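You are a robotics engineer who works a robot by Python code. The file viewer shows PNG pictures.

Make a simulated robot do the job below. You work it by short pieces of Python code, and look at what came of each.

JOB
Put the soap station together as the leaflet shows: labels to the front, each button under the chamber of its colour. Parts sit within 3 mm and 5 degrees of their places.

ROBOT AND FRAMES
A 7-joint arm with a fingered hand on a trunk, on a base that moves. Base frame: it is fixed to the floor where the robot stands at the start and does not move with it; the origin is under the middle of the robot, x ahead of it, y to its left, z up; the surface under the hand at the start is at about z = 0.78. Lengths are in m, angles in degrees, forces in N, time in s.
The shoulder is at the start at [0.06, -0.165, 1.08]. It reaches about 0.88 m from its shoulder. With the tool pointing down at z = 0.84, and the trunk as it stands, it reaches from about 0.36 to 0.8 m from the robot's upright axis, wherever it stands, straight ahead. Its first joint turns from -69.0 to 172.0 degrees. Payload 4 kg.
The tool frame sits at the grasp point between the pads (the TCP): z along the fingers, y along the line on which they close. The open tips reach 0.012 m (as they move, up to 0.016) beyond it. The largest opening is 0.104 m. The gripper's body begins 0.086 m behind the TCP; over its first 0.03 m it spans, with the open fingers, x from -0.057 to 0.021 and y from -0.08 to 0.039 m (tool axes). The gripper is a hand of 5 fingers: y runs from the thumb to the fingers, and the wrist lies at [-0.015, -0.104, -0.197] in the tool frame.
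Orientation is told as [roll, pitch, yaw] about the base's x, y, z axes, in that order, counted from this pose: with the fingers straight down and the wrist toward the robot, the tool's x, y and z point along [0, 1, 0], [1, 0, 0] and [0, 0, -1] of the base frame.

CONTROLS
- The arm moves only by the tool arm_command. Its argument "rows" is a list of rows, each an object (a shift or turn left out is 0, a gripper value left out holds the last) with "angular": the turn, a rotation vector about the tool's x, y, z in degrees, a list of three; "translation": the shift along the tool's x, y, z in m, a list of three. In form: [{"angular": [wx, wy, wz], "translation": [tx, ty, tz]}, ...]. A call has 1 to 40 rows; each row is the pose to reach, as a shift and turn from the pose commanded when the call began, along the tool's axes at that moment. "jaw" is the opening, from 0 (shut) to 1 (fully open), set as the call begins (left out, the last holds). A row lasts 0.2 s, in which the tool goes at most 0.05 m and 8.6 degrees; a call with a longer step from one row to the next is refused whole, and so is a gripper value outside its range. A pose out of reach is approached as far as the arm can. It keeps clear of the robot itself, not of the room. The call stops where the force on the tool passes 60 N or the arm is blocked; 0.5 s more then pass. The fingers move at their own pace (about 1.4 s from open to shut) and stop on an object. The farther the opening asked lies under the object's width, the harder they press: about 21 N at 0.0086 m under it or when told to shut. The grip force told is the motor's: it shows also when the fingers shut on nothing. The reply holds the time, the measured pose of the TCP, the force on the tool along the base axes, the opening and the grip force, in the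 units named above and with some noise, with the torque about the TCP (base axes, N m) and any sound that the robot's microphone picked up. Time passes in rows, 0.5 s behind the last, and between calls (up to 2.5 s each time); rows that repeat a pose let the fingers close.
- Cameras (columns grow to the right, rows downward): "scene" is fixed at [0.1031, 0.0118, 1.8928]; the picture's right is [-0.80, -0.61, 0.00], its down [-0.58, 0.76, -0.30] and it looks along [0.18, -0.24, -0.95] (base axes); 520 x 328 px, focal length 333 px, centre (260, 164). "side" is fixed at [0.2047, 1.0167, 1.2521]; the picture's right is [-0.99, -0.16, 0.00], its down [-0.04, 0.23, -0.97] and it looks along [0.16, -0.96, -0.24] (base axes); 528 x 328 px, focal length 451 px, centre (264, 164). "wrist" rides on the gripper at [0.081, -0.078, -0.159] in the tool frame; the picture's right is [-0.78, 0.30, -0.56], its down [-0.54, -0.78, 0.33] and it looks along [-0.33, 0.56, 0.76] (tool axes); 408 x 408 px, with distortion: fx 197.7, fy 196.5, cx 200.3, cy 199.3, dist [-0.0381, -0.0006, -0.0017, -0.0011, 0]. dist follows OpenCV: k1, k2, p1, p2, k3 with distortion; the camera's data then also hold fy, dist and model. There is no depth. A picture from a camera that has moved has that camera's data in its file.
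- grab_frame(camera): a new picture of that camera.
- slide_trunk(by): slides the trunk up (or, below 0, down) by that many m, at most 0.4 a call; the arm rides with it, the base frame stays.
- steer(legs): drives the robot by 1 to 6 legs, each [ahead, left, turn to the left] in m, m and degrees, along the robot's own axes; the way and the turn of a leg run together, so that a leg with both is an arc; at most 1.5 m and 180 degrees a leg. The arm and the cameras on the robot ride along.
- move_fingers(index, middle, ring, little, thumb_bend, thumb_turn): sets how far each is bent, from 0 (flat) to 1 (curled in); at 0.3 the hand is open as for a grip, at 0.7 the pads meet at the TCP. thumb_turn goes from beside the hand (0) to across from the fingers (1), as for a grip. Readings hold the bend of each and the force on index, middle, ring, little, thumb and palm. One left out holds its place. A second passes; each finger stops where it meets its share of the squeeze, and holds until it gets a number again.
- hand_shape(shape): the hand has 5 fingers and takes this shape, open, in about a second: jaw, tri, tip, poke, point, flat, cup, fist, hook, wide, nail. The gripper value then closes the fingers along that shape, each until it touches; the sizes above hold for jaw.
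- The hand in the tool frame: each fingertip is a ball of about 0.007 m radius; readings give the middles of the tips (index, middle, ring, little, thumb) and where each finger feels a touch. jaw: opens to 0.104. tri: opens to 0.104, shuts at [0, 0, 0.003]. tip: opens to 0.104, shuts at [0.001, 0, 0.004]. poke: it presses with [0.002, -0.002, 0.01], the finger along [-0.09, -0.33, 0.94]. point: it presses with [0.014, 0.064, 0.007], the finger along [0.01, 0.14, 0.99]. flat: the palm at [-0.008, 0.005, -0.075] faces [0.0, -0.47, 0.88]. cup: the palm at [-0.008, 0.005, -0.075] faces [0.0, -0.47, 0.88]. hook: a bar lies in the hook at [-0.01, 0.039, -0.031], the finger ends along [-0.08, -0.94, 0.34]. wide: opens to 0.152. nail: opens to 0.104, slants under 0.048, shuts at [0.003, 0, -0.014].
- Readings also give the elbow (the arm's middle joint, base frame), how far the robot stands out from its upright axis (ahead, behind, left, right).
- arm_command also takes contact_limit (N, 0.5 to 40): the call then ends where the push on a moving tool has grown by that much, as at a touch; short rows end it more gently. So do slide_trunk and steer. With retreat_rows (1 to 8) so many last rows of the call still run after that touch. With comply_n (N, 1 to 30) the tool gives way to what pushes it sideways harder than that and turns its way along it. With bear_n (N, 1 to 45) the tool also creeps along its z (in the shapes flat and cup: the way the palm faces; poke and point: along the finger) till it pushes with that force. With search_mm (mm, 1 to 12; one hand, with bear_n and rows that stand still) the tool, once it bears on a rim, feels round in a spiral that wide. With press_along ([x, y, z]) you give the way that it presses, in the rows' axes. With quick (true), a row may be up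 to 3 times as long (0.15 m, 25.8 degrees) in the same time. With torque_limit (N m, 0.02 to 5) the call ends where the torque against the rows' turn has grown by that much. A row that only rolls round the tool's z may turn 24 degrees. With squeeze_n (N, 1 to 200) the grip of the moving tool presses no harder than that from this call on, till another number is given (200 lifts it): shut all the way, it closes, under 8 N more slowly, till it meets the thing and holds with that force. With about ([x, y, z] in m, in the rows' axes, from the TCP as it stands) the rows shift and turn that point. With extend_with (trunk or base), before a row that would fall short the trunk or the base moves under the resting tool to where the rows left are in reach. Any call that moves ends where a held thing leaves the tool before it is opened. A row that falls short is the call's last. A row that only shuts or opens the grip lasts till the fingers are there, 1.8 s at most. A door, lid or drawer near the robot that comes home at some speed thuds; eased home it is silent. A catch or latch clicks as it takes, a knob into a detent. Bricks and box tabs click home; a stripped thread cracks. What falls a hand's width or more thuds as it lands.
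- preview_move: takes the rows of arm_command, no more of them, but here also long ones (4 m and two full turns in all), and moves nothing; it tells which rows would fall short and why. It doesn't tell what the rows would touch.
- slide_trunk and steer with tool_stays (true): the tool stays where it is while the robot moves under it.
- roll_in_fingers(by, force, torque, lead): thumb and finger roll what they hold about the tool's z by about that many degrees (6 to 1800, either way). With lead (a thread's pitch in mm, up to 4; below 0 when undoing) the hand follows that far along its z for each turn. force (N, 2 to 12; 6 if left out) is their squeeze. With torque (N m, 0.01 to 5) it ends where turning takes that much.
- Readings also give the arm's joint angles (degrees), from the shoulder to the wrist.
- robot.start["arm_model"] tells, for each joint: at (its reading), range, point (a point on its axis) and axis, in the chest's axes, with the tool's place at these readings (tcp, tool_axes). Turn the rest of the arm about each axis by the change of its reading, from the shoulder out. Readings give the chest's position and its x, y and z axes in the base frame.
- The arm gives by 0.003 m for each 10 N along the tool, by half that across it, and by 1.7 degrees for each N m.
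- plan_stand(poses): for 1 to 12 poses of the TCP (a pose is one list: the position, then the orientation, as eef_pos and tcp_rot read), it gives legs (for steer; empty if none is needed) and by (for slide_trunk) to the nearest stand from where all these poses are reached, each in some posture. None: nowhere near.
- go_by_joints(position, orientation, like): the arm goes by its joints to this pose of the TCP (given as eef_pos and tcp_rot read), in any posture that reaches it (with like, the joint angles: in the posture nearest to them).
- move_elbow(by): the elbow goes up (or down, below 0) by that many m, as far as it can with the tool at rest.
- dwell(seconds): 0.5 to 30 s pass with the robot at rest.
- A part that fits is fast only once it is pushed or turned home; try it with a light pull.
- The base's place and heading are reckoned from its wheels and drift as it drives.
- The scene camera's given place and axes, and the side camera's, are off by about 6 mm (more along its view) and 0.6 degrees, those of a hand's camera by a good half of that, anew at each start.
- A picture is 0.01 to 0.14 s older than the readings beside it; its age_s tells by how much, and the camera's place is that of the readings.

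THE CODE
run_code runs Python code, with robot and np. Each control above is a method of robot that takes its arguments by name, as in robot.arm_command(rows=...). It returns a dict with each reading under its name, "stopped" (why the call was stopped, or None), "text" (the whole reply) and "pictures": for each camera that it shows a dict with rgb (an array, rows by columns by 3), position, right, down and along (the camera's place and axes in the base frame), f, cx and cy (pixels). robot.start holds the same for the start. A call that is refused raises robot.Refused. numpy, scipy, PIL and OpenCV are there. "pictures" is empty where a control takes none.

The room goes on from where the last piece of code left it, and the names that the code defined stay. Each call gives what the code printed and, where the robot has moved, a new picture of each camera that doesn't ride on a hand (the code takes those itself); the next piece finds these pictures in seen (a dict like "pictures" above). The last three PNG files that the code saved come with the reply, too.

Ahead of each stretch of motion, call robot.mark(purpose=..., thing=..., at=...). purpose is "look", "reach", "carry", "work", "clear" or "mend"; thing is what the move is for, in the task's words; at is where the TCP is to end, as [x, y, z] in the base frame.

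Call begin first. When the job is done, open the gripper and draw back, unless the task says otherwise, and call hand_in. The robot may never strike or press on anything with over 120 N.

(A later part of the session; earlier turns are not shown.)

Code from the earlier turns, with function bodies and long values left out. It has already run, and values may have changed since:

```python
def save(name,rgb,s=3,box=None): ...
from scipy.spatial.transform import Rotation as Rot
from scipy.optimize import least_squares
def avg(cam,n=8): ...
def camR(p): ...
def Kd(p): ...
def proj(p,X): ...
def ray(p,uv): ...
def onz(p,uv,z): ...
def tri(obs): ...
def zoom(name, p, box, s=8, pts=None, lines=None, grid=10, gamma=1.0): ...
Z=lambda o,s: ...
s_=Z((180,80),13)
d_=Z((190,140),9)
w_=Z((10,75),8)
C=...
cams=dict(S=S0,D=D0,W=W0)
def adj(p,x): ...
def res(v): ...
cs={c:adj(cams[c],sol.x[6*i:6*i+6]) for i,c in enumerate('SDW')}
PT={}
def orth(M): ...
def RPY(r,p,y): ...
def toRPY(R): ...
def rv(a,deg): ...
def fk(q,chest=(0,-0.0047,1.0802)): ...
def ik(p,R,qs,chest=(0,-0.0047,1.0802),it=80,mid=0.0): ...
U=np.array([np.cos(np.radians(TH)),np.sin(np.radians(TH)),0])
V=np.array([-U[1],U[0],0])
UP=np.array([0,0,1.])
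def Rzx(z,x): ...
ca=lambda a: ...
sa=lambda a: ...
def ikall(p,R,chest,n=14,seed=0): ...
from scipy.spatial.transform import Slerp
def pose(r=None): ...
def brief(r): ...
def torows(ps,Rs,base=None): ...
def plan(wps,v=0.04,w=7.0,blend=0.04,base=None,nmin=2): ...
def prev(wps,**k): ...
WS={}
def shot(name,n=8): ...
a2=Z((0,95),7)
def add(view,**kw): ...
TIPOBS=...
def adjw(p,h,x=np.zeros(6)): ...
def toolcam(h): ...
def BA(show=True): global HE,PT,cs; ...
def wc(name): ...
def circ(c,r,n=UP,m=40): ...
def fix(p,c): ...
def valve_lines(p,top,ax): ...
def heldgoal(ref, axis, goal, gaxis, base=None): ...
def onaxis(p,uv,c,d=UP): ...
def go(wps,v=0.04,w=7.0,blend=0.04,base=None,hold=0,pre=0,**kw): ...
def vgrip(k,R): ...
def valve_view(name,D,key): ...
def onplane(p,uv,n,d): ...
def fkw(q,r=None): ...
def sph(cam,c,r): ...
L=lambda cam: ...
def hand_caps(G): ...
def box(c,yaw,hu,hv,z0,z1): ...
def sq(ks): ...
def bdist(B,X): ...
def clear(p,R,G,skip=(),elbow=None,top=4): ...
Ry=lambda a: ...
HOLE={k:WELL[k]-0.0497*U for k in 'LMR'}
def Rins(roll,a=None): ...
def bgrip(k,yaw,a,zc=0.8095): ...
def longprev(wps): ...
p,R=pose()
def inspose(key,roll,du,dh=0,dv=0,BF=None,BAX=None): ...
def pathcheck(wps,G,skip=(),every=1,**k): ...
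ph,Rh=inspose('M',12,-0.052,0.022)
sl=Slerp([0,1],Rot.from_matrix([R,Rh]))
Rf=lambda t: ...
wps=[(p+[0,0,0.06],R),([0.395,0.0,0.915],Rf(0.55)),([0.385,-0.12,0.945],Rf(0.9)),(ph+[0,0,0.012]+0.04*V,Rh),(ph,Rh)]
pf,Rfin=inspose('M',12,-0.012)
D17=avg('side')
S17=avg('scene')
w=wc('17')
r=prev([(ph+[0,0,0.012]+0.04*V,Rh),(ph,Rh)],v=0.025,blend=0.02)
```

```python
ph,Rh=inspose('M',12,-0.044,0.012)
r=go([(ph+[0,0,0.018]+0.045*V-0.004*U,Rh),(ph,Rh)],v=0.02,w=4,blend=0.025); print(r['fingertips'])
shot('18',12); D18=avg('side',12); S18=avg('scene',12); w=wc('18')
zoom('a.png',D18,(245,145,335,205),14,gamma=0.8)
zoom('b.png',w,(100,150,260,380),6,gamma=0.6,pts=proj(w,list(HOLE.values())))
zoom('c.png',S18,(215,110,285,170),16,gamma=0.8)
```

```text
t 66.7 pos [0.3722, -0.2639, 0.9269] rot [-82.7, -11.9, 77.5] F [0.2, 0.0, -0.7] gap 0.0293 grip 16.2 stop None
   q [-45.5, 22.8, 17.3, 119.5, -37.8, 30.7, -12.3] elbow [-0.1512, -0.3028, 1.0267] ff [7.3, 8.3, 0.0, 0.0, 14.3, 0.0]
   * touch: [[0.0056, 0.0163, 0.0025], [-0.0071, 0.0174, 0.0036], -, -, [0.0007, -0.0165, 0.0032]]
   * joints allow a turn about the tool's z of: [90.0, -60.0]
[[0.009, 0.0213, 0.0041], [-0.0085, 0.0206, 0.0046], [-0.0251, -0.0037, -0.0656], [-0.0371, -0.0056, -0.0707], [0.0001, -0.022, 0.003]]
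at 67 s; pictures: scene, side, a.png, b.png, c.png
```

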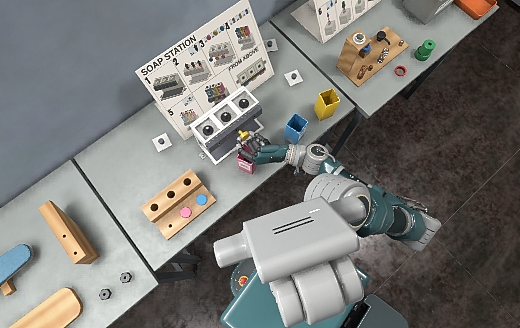

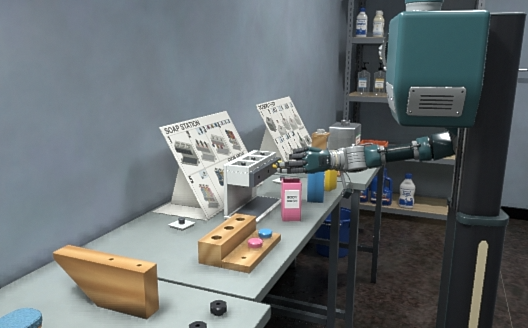

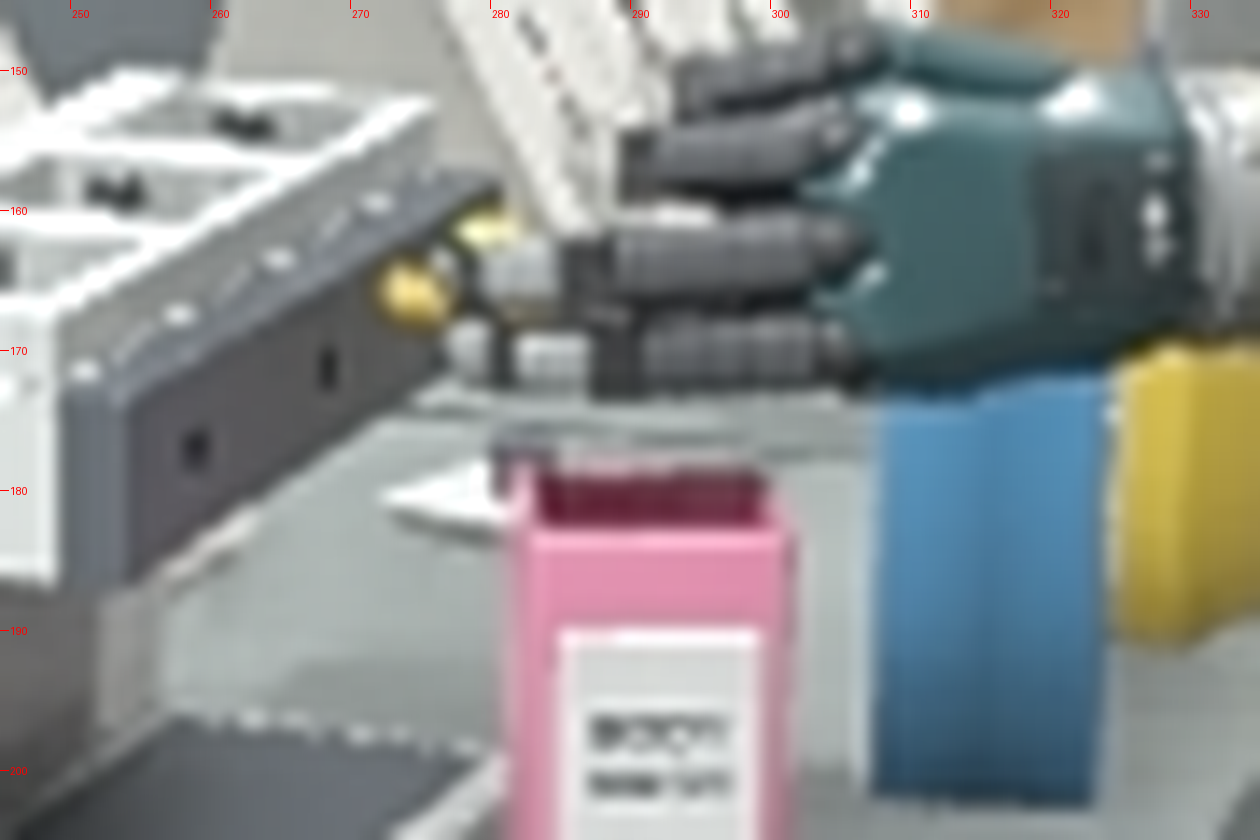

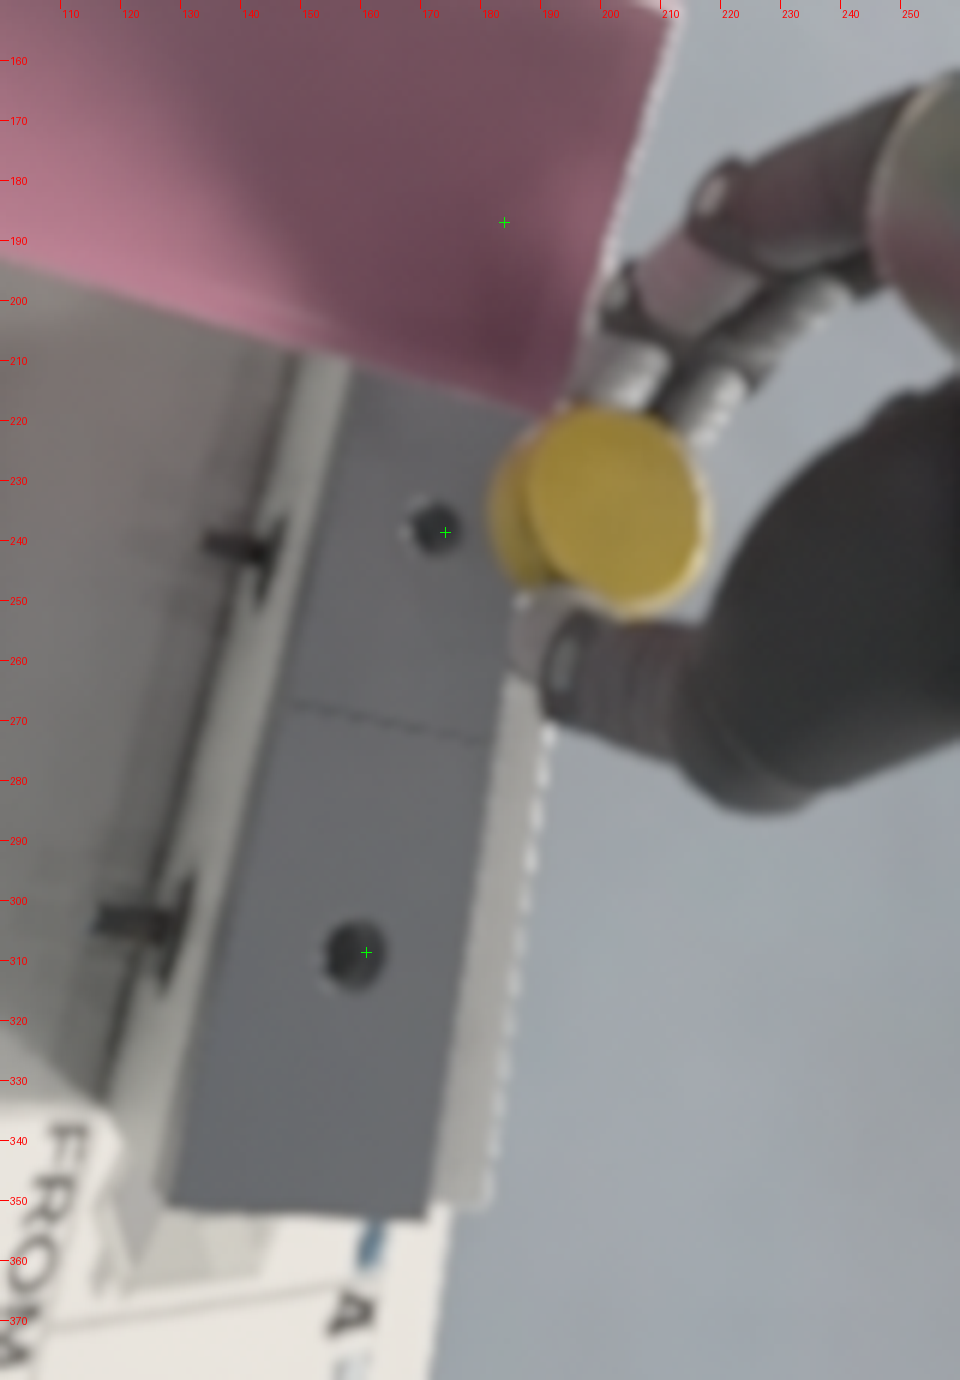

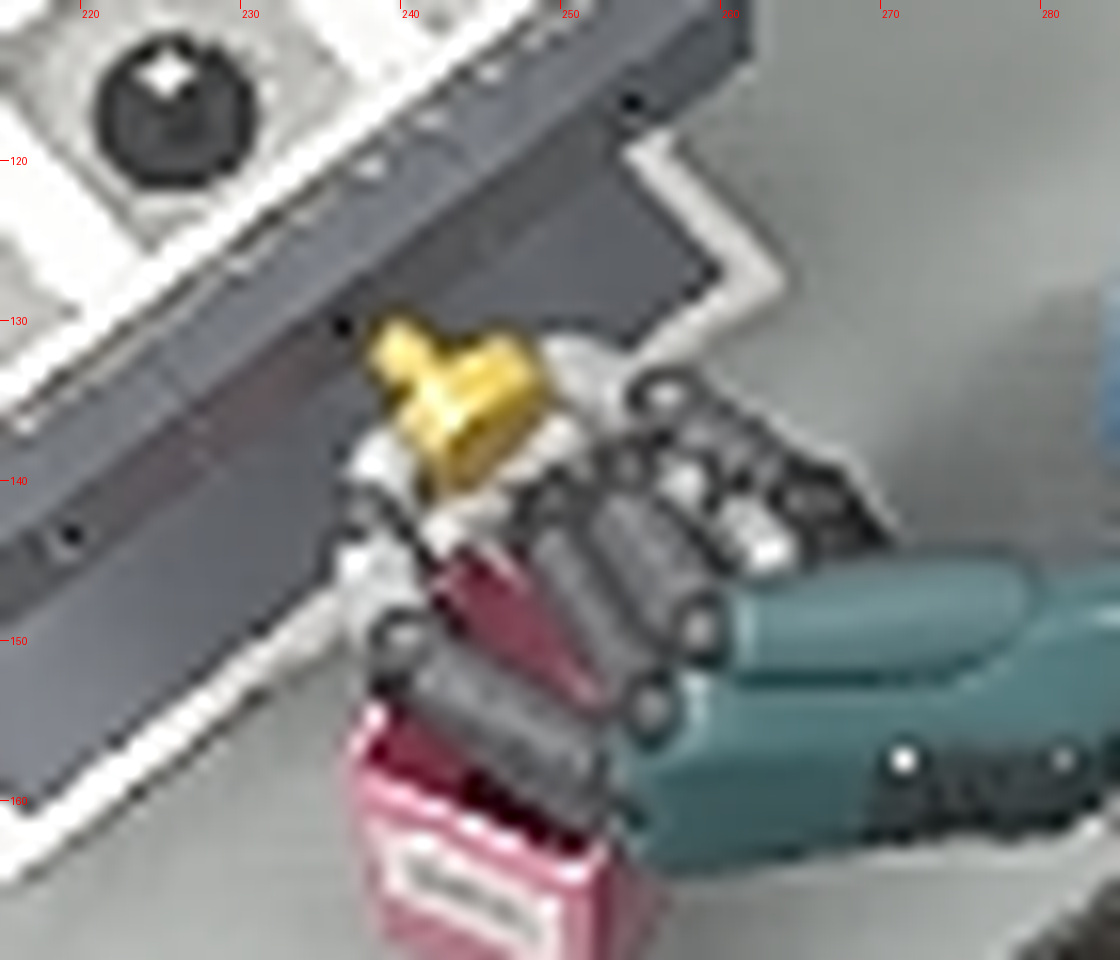

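```python
a17=Z((90,200),7); b17=Z((20,5),7); b18=Z((100,150),6)
add('17',hL=a17(368,682),hM=a17(221,1286),wd1=b17(629,1334),wd2=b17(613,1152),wd4=b17(948,514),wd5=b17(240,679),wd6=b17(806,87),bB=b17(531,753),bP=b17(693,520),FL=a17(623,500),lfTL=a17(720,581),fTL=a17(545,468),fBL=a17(309,417),pk1=a17(247,800))
add('18',hM=b18(434,528),hR=b18(354,955),fBR=b18(164,1207),fTR=b18(427,1221),FR=b18(488,1208),pk4=b18(553,416))
add('0',fTL=w_(277,287),fBL=w_(290,403)); add('2',fTL=a2(932,577),fBL=a2(882,653)); add('D',fTL=d_(577,297),fBL=d_(577,427),fTR=d_(813,160),fBR=d_(813,268)); add('S',fTR=s_(1066,368),fBR=s_(1066,440))
import inspect
PV=[.0009,.0015]
def BA(show=True):
    global HE,cs,PT
    wv=sorted({c for o in C.values() for c in o}-{'S','D'}); views=['S','D']+wv
    names=[k for k in C if len(C[k])>1]
    def mk(v):
        h=v[:6]; o={}
        for i,c in enumerate(views):
            x=v[6+6*i:12+6*i]; o[c]=adj(cams[c],x) if c in ('S','D') else adjw(WS[c],h,x)
        return o
    n0=6+6*len(views); c0=mk(np.zeros(n0))
    X0=np.array([tri([(c0[c],uv) for c,uv in C[k].items()])[0] for k in names])
    IDX={c:[i for i,k in enumerate(names) if c in C[k]] for c in views}
    UV={c:np.array([C[names[i]][c] for i in IDX[c]]) for c in views}
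    def res(v):
        cc=mk(v); X=v[n0:].reshape(-1,3); r=[]
        for c in views: r.append(((proj(cc[c],X[IDX[c]])-UV[c])/0.35).ravel())
        r.append(((proj(toolcam(v[:6]),[a for a,_ in TIPOBS])-np.array([b for _,b in TIPOBS]))/0.5).ravel())
        r+= [v[:3]/.003,v[3:6]/.005]
        for i,c in enumerate(views):
            a,b=(.006,.008) if c in ('S','D') else PV
            r+=[v[6+6*i:9+6*i]/a,v[9+6*i:12+6*i]/b]
        return np.concatenate(r)
    sol=least_squares(res,np.r_[np.zeros(n0),X0.ravel()],loss='soft_l1',x_scale=0.001,max_nfev=40)
    HE=sol.x[:6]; cs=mk(sol.x)
    print('HE',HE); 
    for i,c in enumerate(views): print(c,sol.x[6+6*i:12+6*i])
    print('tips',(proj(toolcam(HE),[a for a,_ in TIPOBS])-np.array([b for _,b in TIPOBS])).ravel())
    for i,k in enumerate(names):
        PT[k]=sol.x[n0:].reshape(-1,3)[i]
        e={c:np.round(proj(cs[c],PT[k])[0]-uv,1).tolist() for c,uv in C[k].items()}
        if show is True or (show and k in show) or np.abs(list(e.values())).max()>1.5: print(k,PT[k],e)
BA(['hL','hM','hR','wL','wM','wR','fTL','fBL','fTR','fBR','bB','bP','bY'])
```

```text
HE [-0.0004  0.0012 -0.0017 -0.0012  0.0085 -0.0055]
S [ 0.0019  0.0021 -0.0026  0.0012  0.0017 -0.0006]
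D [ 0.0035  0.0033 -0.0019 -0.0015  0.001   0.0043]
0 [ 0.0001  0.0002  0.     -0.0003  0.0013  0.0008]
14 [-0.0002  0.0001  0.0002 -0.0007  0.0006 -0.0002]
17 [ 0.0009 -0.0011  0.0006  0.0006 -0.0004 -0.    ]
18 [ 0.0002 -0.0005 -0.0002  0.     -0.0002 -0.0005]
2 [-0.001  -0.0002  0.0006 -0.0002  0.0002  0.0004]
3 [ 0.0004  0.0006 -0.0003  0.0005 -0.0007 -0.0018]
4 [ 0.0003  0.0003 -0.0001  0.0004 -0.0004  0.0002]
6 [-0.0006 -0.     -0.0007  0.0001 -0.0001  0.0003]
8 [-0.0003  0.     -0.0001  0.0004  0.0002 -0.0001]
tips [-0.0017 -1.1699 -0.0753 -0.8109  0.8631  0.9798]
hL [ 0.4304 -0.2002  0.911 ] {'S': [-0.0, 0.4], 'D': [-0.2, 0.3], '0': [0.8, 0.7], '2': [0.1, 0.0], '3': [-0.0, 0.1], '17': [0.3, -0.3]}
hM [ 0.4143 -0.2701  0.9112] {'S': [0.4, -0.3], 'D': [-0.2, 0.1], '0': [0.3, 0.4], '2': [-0.4, 0.0], '17': [-0.1, -0.3], '18': [0.4, 0.3]}
hR [ 0.3982 -0.3404  0.9111] {'S': [-0.5, 0.9], 'D': [-0.1, 0.1], '0': [0.8, 1.1], '18': [0.1, -0.1]}
wL [ 0.4781 -0.2104  0.9276] {'S': [0.0, 0.1], '0': [-0.1, -0.1], '2': [0.0, 0.5], '6': [0.1, -0.2]}
wM [ 0.4624 -0.2806  0.9278] {'S': [0.2, 0.1], '0': [-0.2, 0.0], '6': [0.1, -0.1]}
wR [ 0.4462 -0.3506  0.9272] {'S': [0.2, 0.3], '0': [-0.3, 0.0], '6': [0.3, -0.2]}
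pk4 [ 0.3706 -0.2538  0.9075] {'S': [-0.1, -1.3], 'D': [0.0, -3.8], '0': [0.1, -2.2], '2': [2.5, 0.0], '6': [-0.8, 4.1], '18': [-5.7, -0.1]}
bB [ 0.3839 -0.0377  0.8135] {'S': [-0.0, 0.1], 'D': [0.1, -0.1], '2': [0.3, 0.4], '3': [0.3, 0.1], '14': [0.1, -0.2], '17': [0.1, -0.1]}
bP [0.3979 0.0255 0.8132] {'S': [-0.0, 0.1], 'D': [0.2, 0.0], '3': [-0.0, 0.0], '8': [0.4, 0.3], '14': [0.3, -0.7], '17': [-0.2, 0.2]}
bY [0.4124 0.0891 0.8134] {'S': [-0.1, 0.2], 'D': [0.2, 0.2], '3': [0.1, 0.2], '8': [0.2, 0.2], '14': [1.0, -0.3]}
fTL [ 0.4376 -0.1656  0.9302] {'17': [0.1, 0.2], '0': [0.1, -0.1], '2': [-0.3, -0.0], 'D': [-0.1, 0.6]}
fBL [ 0.4381 -0.1658  0.8913] {'17': [-0.2, 0.2], '0': [-0.0, -0.2], '2': [-0.4, 0.0], 'D': [-0.2, -0.4]}
fBR [ 0.3911 -0.3749  0.8905] {'18': [-0.0, -0.1], 'D': [0.2, -0.0], 'S': [0.1, -0.3]}
fTR [ 0.3912 -0.3748  0.9304] {'18': [-0.1, -0.1], 'D': [0.3, -0.1], 'S': [0.2, -0.3]}
at 67 s; pictures: none, as the robot has not moved
```

```python
C['pk3']['18']=C['pk4'].pop('18'); BA(['hL','hM','hR','pk3','pk4'])
hm=np.mean([PT['hL'],PT['hM'],PT['hR']],0); print('dir',np.degrees(np.arctan2(*(PT['hL']-PT['hR'])[:2])),np.degrees(np.arctan2(*(PT['wL']-PT['wR'])[:2])),np.degrees(np.arctan2(*(PT['fTL']-PT['fTR'])[:2])))
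for k in 'LMR': HOLE[k]=hm+{'L':1,'M':0,'R':-1}[k]*0.072*V
from scipy.ndimage import map_coordinates,gaussian_filter
def samp(img,uv): return map_coordinates(img,[uv[...,1]-.5,uv[...,0]-.5],order=3,mode='nearest')
def btn_lines(cam,F,ax,r=.018,t=.012,ls=.026,rs=.005):
    return [proj(cam,circ(F+0.001*ax,r,ax)),proj(cam,circ(F+t*ax,r,ax)),proj(cam,circ(F+t*ax,rs,ax)),proj(cam,circ(F+ls*ax,rs,ax))]
w=cs['18']; pt,Rt=WS['18']['tcp']
def tcp_of(cam):
    tc=toolcam(HE); R=camR(cam).T@camR(tc); return cam['position']-R@tc['position'],R
pt,Rt=tcp_of(w); print(pt,pose()[0])
# button pose in the tool frame at the grasp, from the view taken there
p16,R16=WS['16']['tcp']; BF=R16.T@(PT['bY']-p16); BAX=R16.T@(-UP); print(BF,BAX)
F=pt+Rt@BF; ax=Rt@BAX; print('rel',(F-HOLE['M'])@np.c_[U,V,UP],ax@np.c_[U,V,UP])
zoom('a.png',w,(160,205,225,265),20,gamma=0.7,lines=btn_lines(w,F,ax)+[proj(w,circ(HOLE['M'],.006,U))])
zoom('b.png',D18,(262,155,290,178),40,gamma=0.7,lines=btn_lines(cs['D'],F,ax)+[proj(cs['D'],circ(HOLE['M'],.006,U))])
zoom('c.png',S18,(230,122,256,146),40,gamma=0.8,lines=btn_lines(cs['S'],F,ax)+[proj(cs['S'],circ(HOLE['M'],.006,U))])
```

```text
HE [-0.0004  0.0015 -0.0014 -0.0014  0.0084 -0.0066]
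S [ 0.0016  0.0021 -0.003   0.0015  0.0013 -0.0015]
D [ 0.0041  0.003  -0.002  -0.001   0.0003  0.0036]
0 [-0.0001  0.0002 -0.0002 -0.0003  0.0017  0.0008]
14 [-0.0002  0.0001  0.0004 -0.0007  0.0006 -0.0001]
17 [ 0.0005 -0.0011  0.0003  0.0002 -0.0003 -0.0005]
18 [ 0.0007 -0.0011  0.0001  0.0003 -0.0001  0.0001]
2 [-0.0011  0.      0.0004 -0.0004  0.0003  0.0002]
3 [ 0.0004  0.0007 -0.0002  0.0006 -0.0008 -0.0017]
4 [ 0.0004  0.0004 -0.      0.0005 -0.0004  0.0003]
6 [-0.0007 -0.0001 -0.0008  0.0002  0.      0.0003]
8 [-0.0002  0.0001  0.      0.0004  0.0001 -0.    ]
tips [ 0.0242 -1.4375 -0.0225 -1.0717  0.9362  0.7676]
hL [ 0.4302 -0.2004  0.9106] {'S': [-0.0, 0.4], 'D': [-0.2, 0.3], '0': [0.7, 0.6], '2': [0.1, 0.0], '3': [0.0, 0.1], '17': [0.2, -0.4]}
hM [ 0.4143 -0.2704  0.911 ] {'S': [0.5, -0.3], 'D': [-0.2, -0.0], '0': [0.4, 0.3], '2': [-0.1, 0.1], '17': [0.0, -0.1], '18': [0.1, -0.1]}
hR [ 0.3979 -0.3408  0.911 ] {'S': [-0.5, 0.8], 'D': [-0.1, -0.0], '0': [0.9, 1.1], '18': [0.1, -0.1]}
pk3 [ 0.3192 -0.2648  0.895 ] {'S': [-0.0, 0.1], 'D': [-0.3, -0.1], '0': [0.1, 0.3], '2': [-0.1, -0.2], '6': [-0.6, 0.1], '18': [-0.0, 0.3]}
pk4 [ 0.3722 -0.2539  0.895 ] {'S': [-0.3, -0.2], 'D': [-0.6, 0.1], '0': [0.6, 0.0], '2': [-0.1, -0.2], '6': [-0.1, 1.9]}
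dir 12.983996519077301 12.877129147780725 12.576244745012175
[ 0.3732 -0.2634  0.9273] [ 0.3722 -0.2639  0.9269]
[ 0.0005  0.0025 -0.0008] [-0.134   0.0035  0.991 ]
rel [-0.0423  0.0005  0.0166] [1.     0.0048 0.0067]
at 67 s; pictures: a.png, b.png, c.png
```

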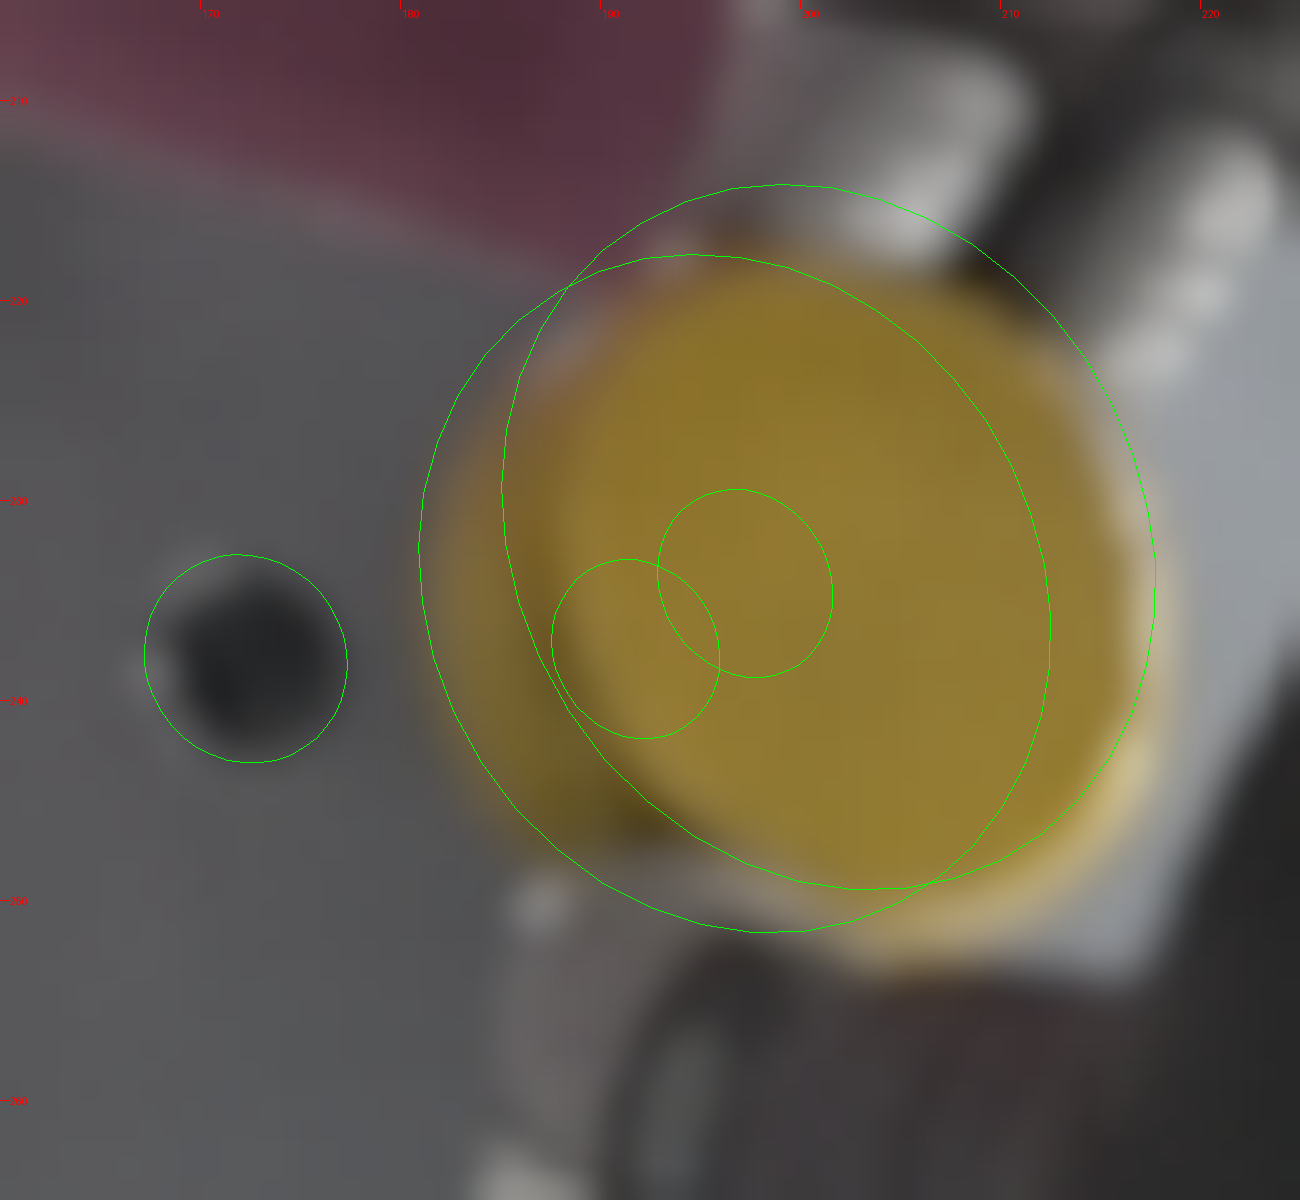

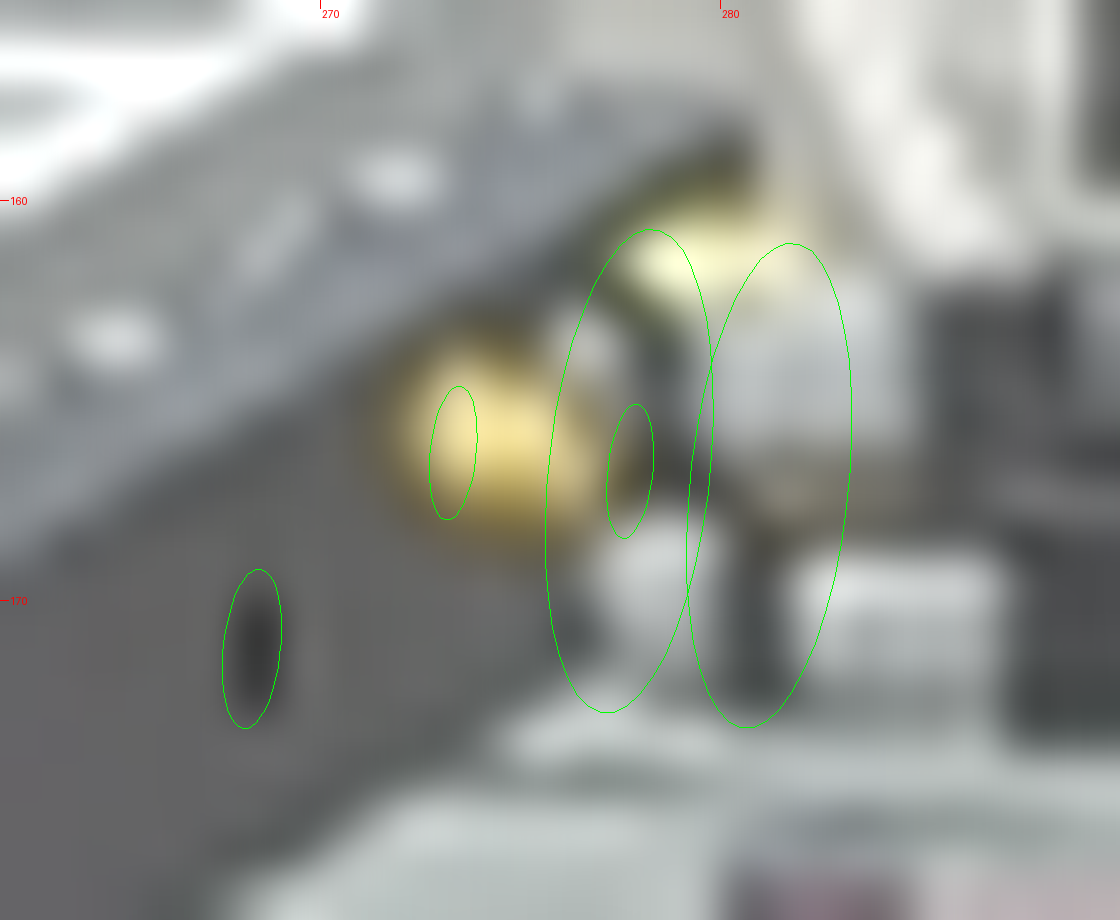

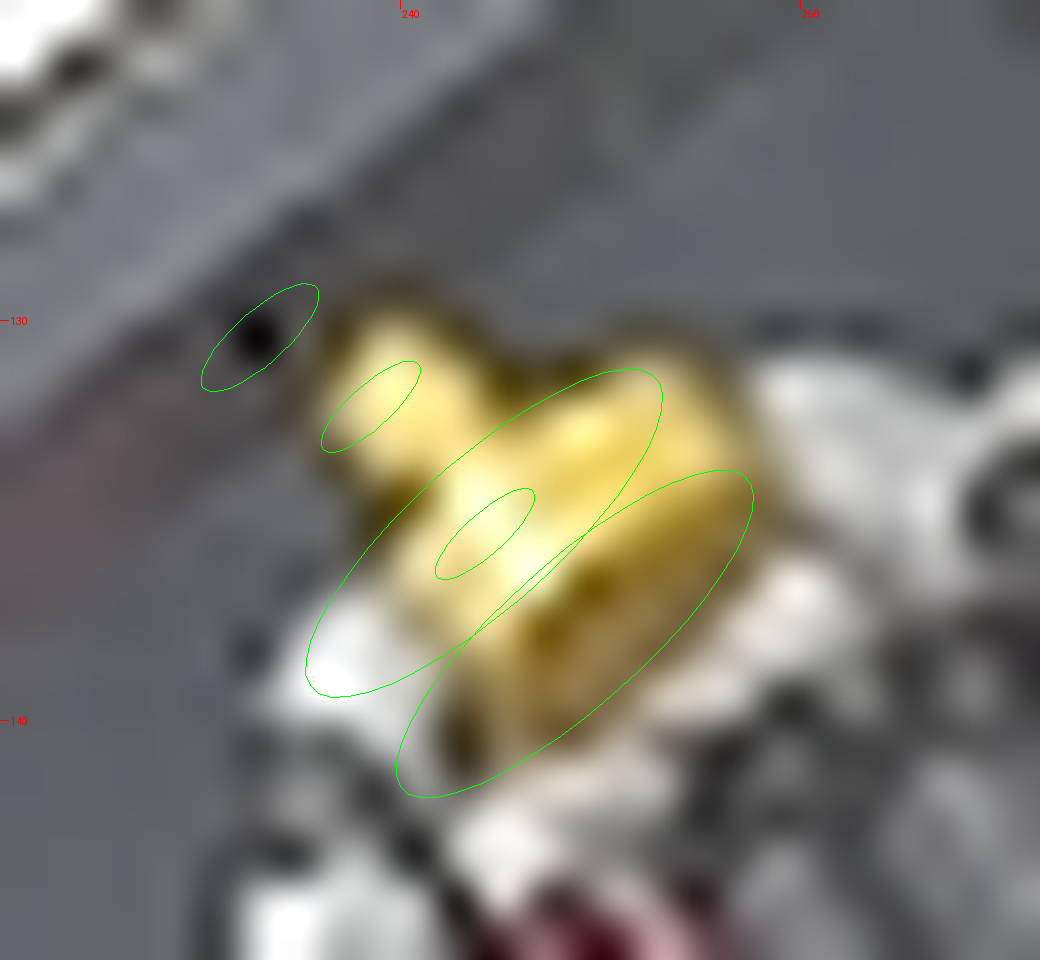

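```python
from scipy.spatial import ConvexHull
def hull_pts(cam,F,ax,r,t,ch=.0012):
    P=np.vstack([circ(F,r-ch,ax,90)[:-1],circ(F+ch*ax,r,ax,90)[:-1],circ(F+t*ax,r,ax,90)[:-1]]); uv=proj(cam,P); return ConvexHull(uv)
def hdist(h,E): return (E@h.equations[:,:2].T+h.equations[:,2]).max(1)
def edge_pts(img,c,angs,r0,r1):
    E=[]
    for a in angs:
        d=np.array([ca(a),sa(a)]); rr=np.arange(r0,r1,0.05); s=samp(img,c+rr[:,None]*d); g=-np.gradient(gaussian_filter(s,8)); E.append(c+rr[np.argmax(g)]*d)
    return np.array(E)
def chroma(rgb,col):
    R_,G_,B_=np.moveaxis(np.asarray(rgb,float),2,0); s=(R_+G_+B_)/3+25
    return {'Y':((R_+G_)/2-B_),'P':(R_-G_),'B':(B_-R_)}[col]/s
def fit_btn(cam,col,F0,ax0,angs,free_rt=False,r=.018,t=.012):
    img=chroma(cam['rgb'],col); c=proj(cam,F0+0.005*ax0)[0]; E=edge_pts(img,c,angs,13,23)
    e1=np.cross(ax0,[.3,.5,.8]); e1/=np.linalg.norm(e1); e2=np.cross(ax0,e1)
    def un(x):
        ax=ax0+x[3]*e1+x[4]*e2; return F0+x[:3],ax/np.linalg.norm(ax),r+x[5],t+x[6]
    def res(x): return np.r_[hdist(hull_pts(cam,*un(x)),E)/0.3,x[:3]/.003,(x[:3]@ax0)/.001,x[3:5]/.03,x[5]/(.001 if free_rt else 1e-5),x[6]/(.002 if free_rt else 1e-5)]
    s=least_squares(res,np.zeros(7),loss='soft_l1',x_scale=[.001]*3+[.02]*2+[.001]*2,diff_step=None)
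    return un(s.x),E,hdist(hull_pts(cam,*un(s.x)),E)
ANG=list(range(-115,80,7))+list(range(140,215,6))
F0=F-0.002*V
(F1,ax1,r1,t1),E,d=fit_btn(w,'Y',F0,ax,ANG,True)
UVZ=np.c_[U,V,UP]
print((F1-HOLE['M'])@UVZ,ax1@UVZ,r1,t1,np.round(d,1)); print('tool',Rt.T@(F1-pt),Rt.T@ax1)
zoom('a.png',w,(160,205,225,265),20,gamma=0.7,pts=E,lines=btn_lines(w,F1,ax1,r1,t1)+[proj(w,circ(HOLE['M'],.006,U))])
zoom('b.png',D18,(262,155,290,178),40,gamma=0.7,lines=btn_lines(cs['D'],F1,ax1,r1,t1)+[proj(cs['D'],circ(HOLE['M'],.006,U))])
zoom('c.png',S18,(230,122,256,146),40,gamma=0.8,lines=btn_lines(cs['S'],F1,ax1,r1,t1)+[proj(cs['S'],circ(HOLE['M'],.006,U))])
```

```text
[-0.0423 -0.0016  0.0173] [ 0.9997  0.0132 -0.02  ] 0.016628511675249157 0.01444161987703154 [-0.1 -0.1  0.6  0.1 -0.8 -0.8 -0.5  0.4  1.8  1.8  1.4  0.1  0.  -0.3 -0.3 -0.4 -0.2 -0.3 -0.3  0.1  0.1  0.1  0.5  0.8  0.8 -0.  -0.4 -0.7 -0.3 -0.1 -0.2
  0.   0.1  0.3  0.2  0.2  0.2  0.1 -0.1 -0.3 -0.2]
tool [-0.0006  0.0006 -0.0009] [-0.1064  0.0062  0.9943]
at 67 s; pictures: a.png, b.png, c.png
```

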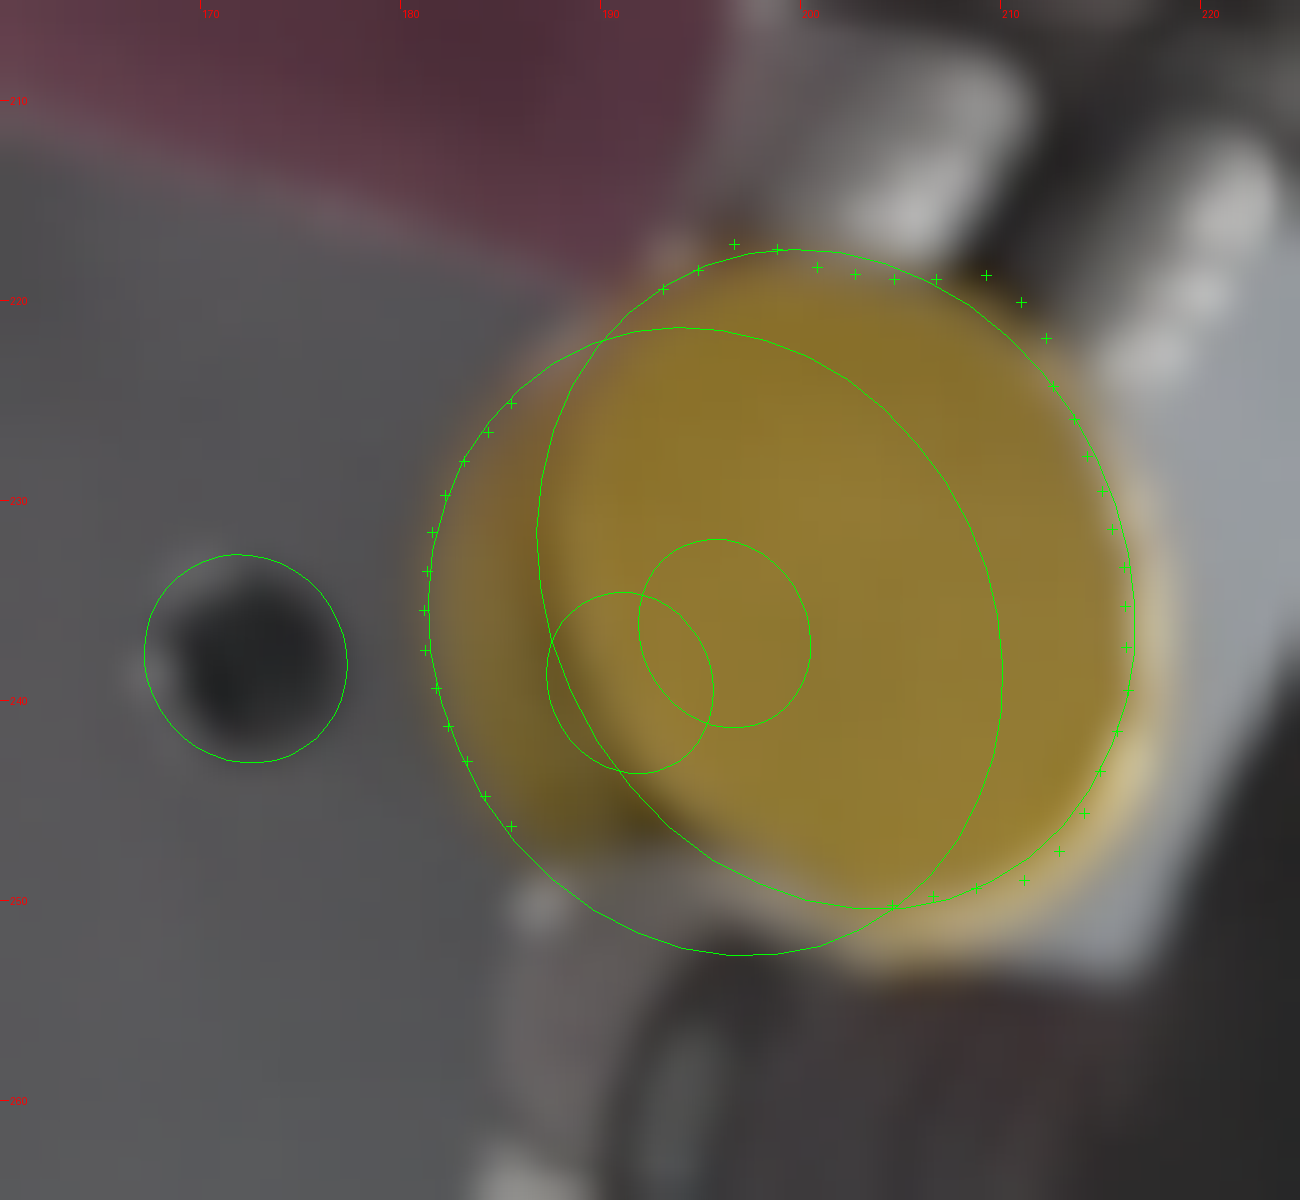

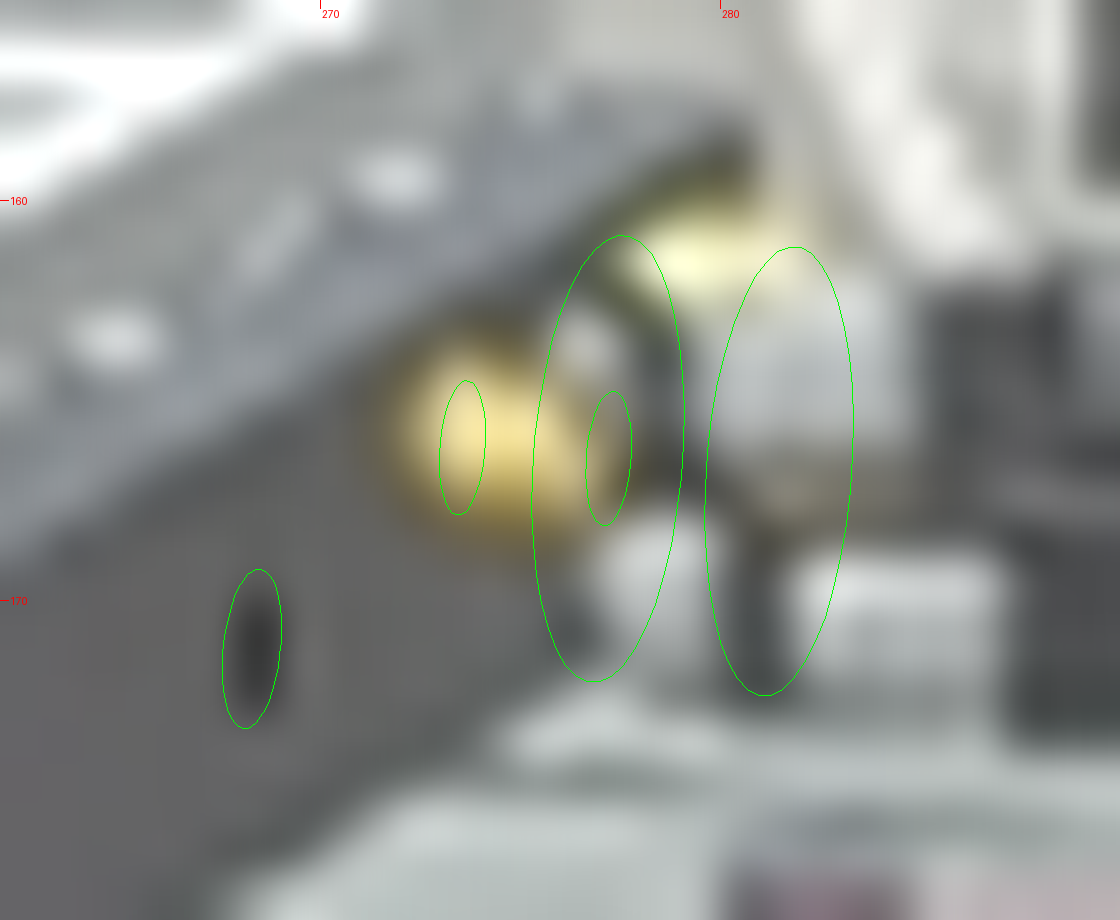

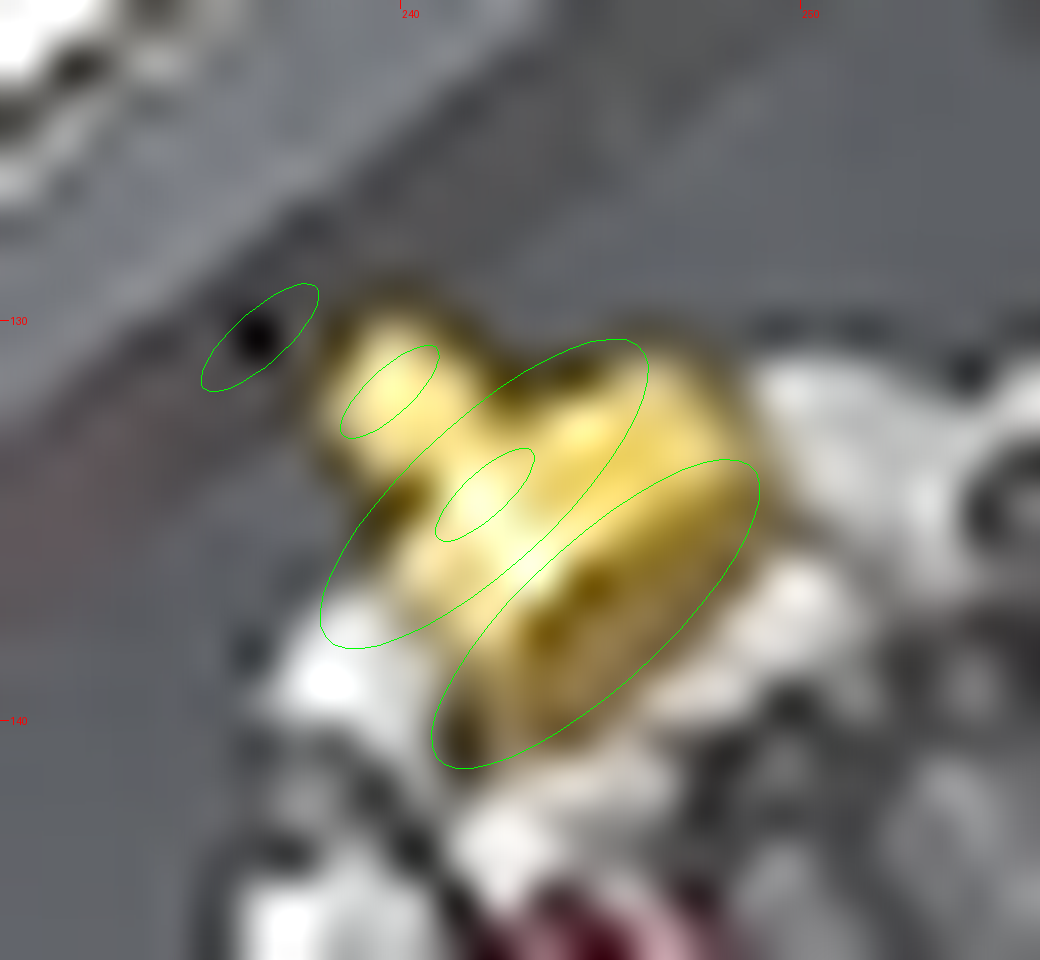

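```python
p,R=pose(); P18=(p,R)
T_axis=p+0.0016*V-0.0173*UP   # TCP (readings) with the stem on the hole axis, tip 0.0155 short of the face
r=go([(T_axis+0.004*U+0.002*UP,R),(T_axis+0.0095*U,R)],v=0.006,blend=0.003)
print((pose()[0]-T_axis)@UVZ)
shot('19',12); D19=avg('side',12); S19=avg('scene',12)
dP=pose()[0]-p; F2=F1+dP+np.array([0,0,0.0003])-0.0003*V; ax2=U
zoom('a.png',WS['19'],(130,170,260,340),7,gamma=0.6)
zoom('b.png',D19,(258,158,298,190),30,gamma=0.7,lines=btn_lines(cs['D'],F2,ax2,.0175,.013,.027)+[proj(cs['D'],circ(HOLE['M'],.006,U))])
zoom('c.png',S19,(230,122,256,146),40,gamma=0.8,lines=btn_lines(cs['S'],F2,ax2,.0175,.013,.027)+[proj(cs['S'],circ(HOLE['M'],.006,U))])
```

```text
t 68.1 pos [0.3823, -0.2641, 0.9086] rot [-82.5, -12.0, 77.5] F [-0.3, -0.2, 0.6] gap 0.0293 grip 16.5 stop None
   q [-42.5, 22.2, 15.7, 115.7, -38.1, 31.8, -13.6] elbow [-0.1379, -0.2993, 1.0163] ff [7.4, 8.2, 0.0, 0.0, 14.3, 0.0]
   * touch: [[0.006, 0.0171, 0.0028], [-0.0064, 0.0166, 0.0033], -, -, [0.0003, -0.0178, 0.0029]]
   * joints allow a turn about the tool's z of: [80.0, -200.0]
[ 0.0099  0.0004 -0.001 ]
at 68 s; pictures: scene, side, a.png, b.png, c.png
```

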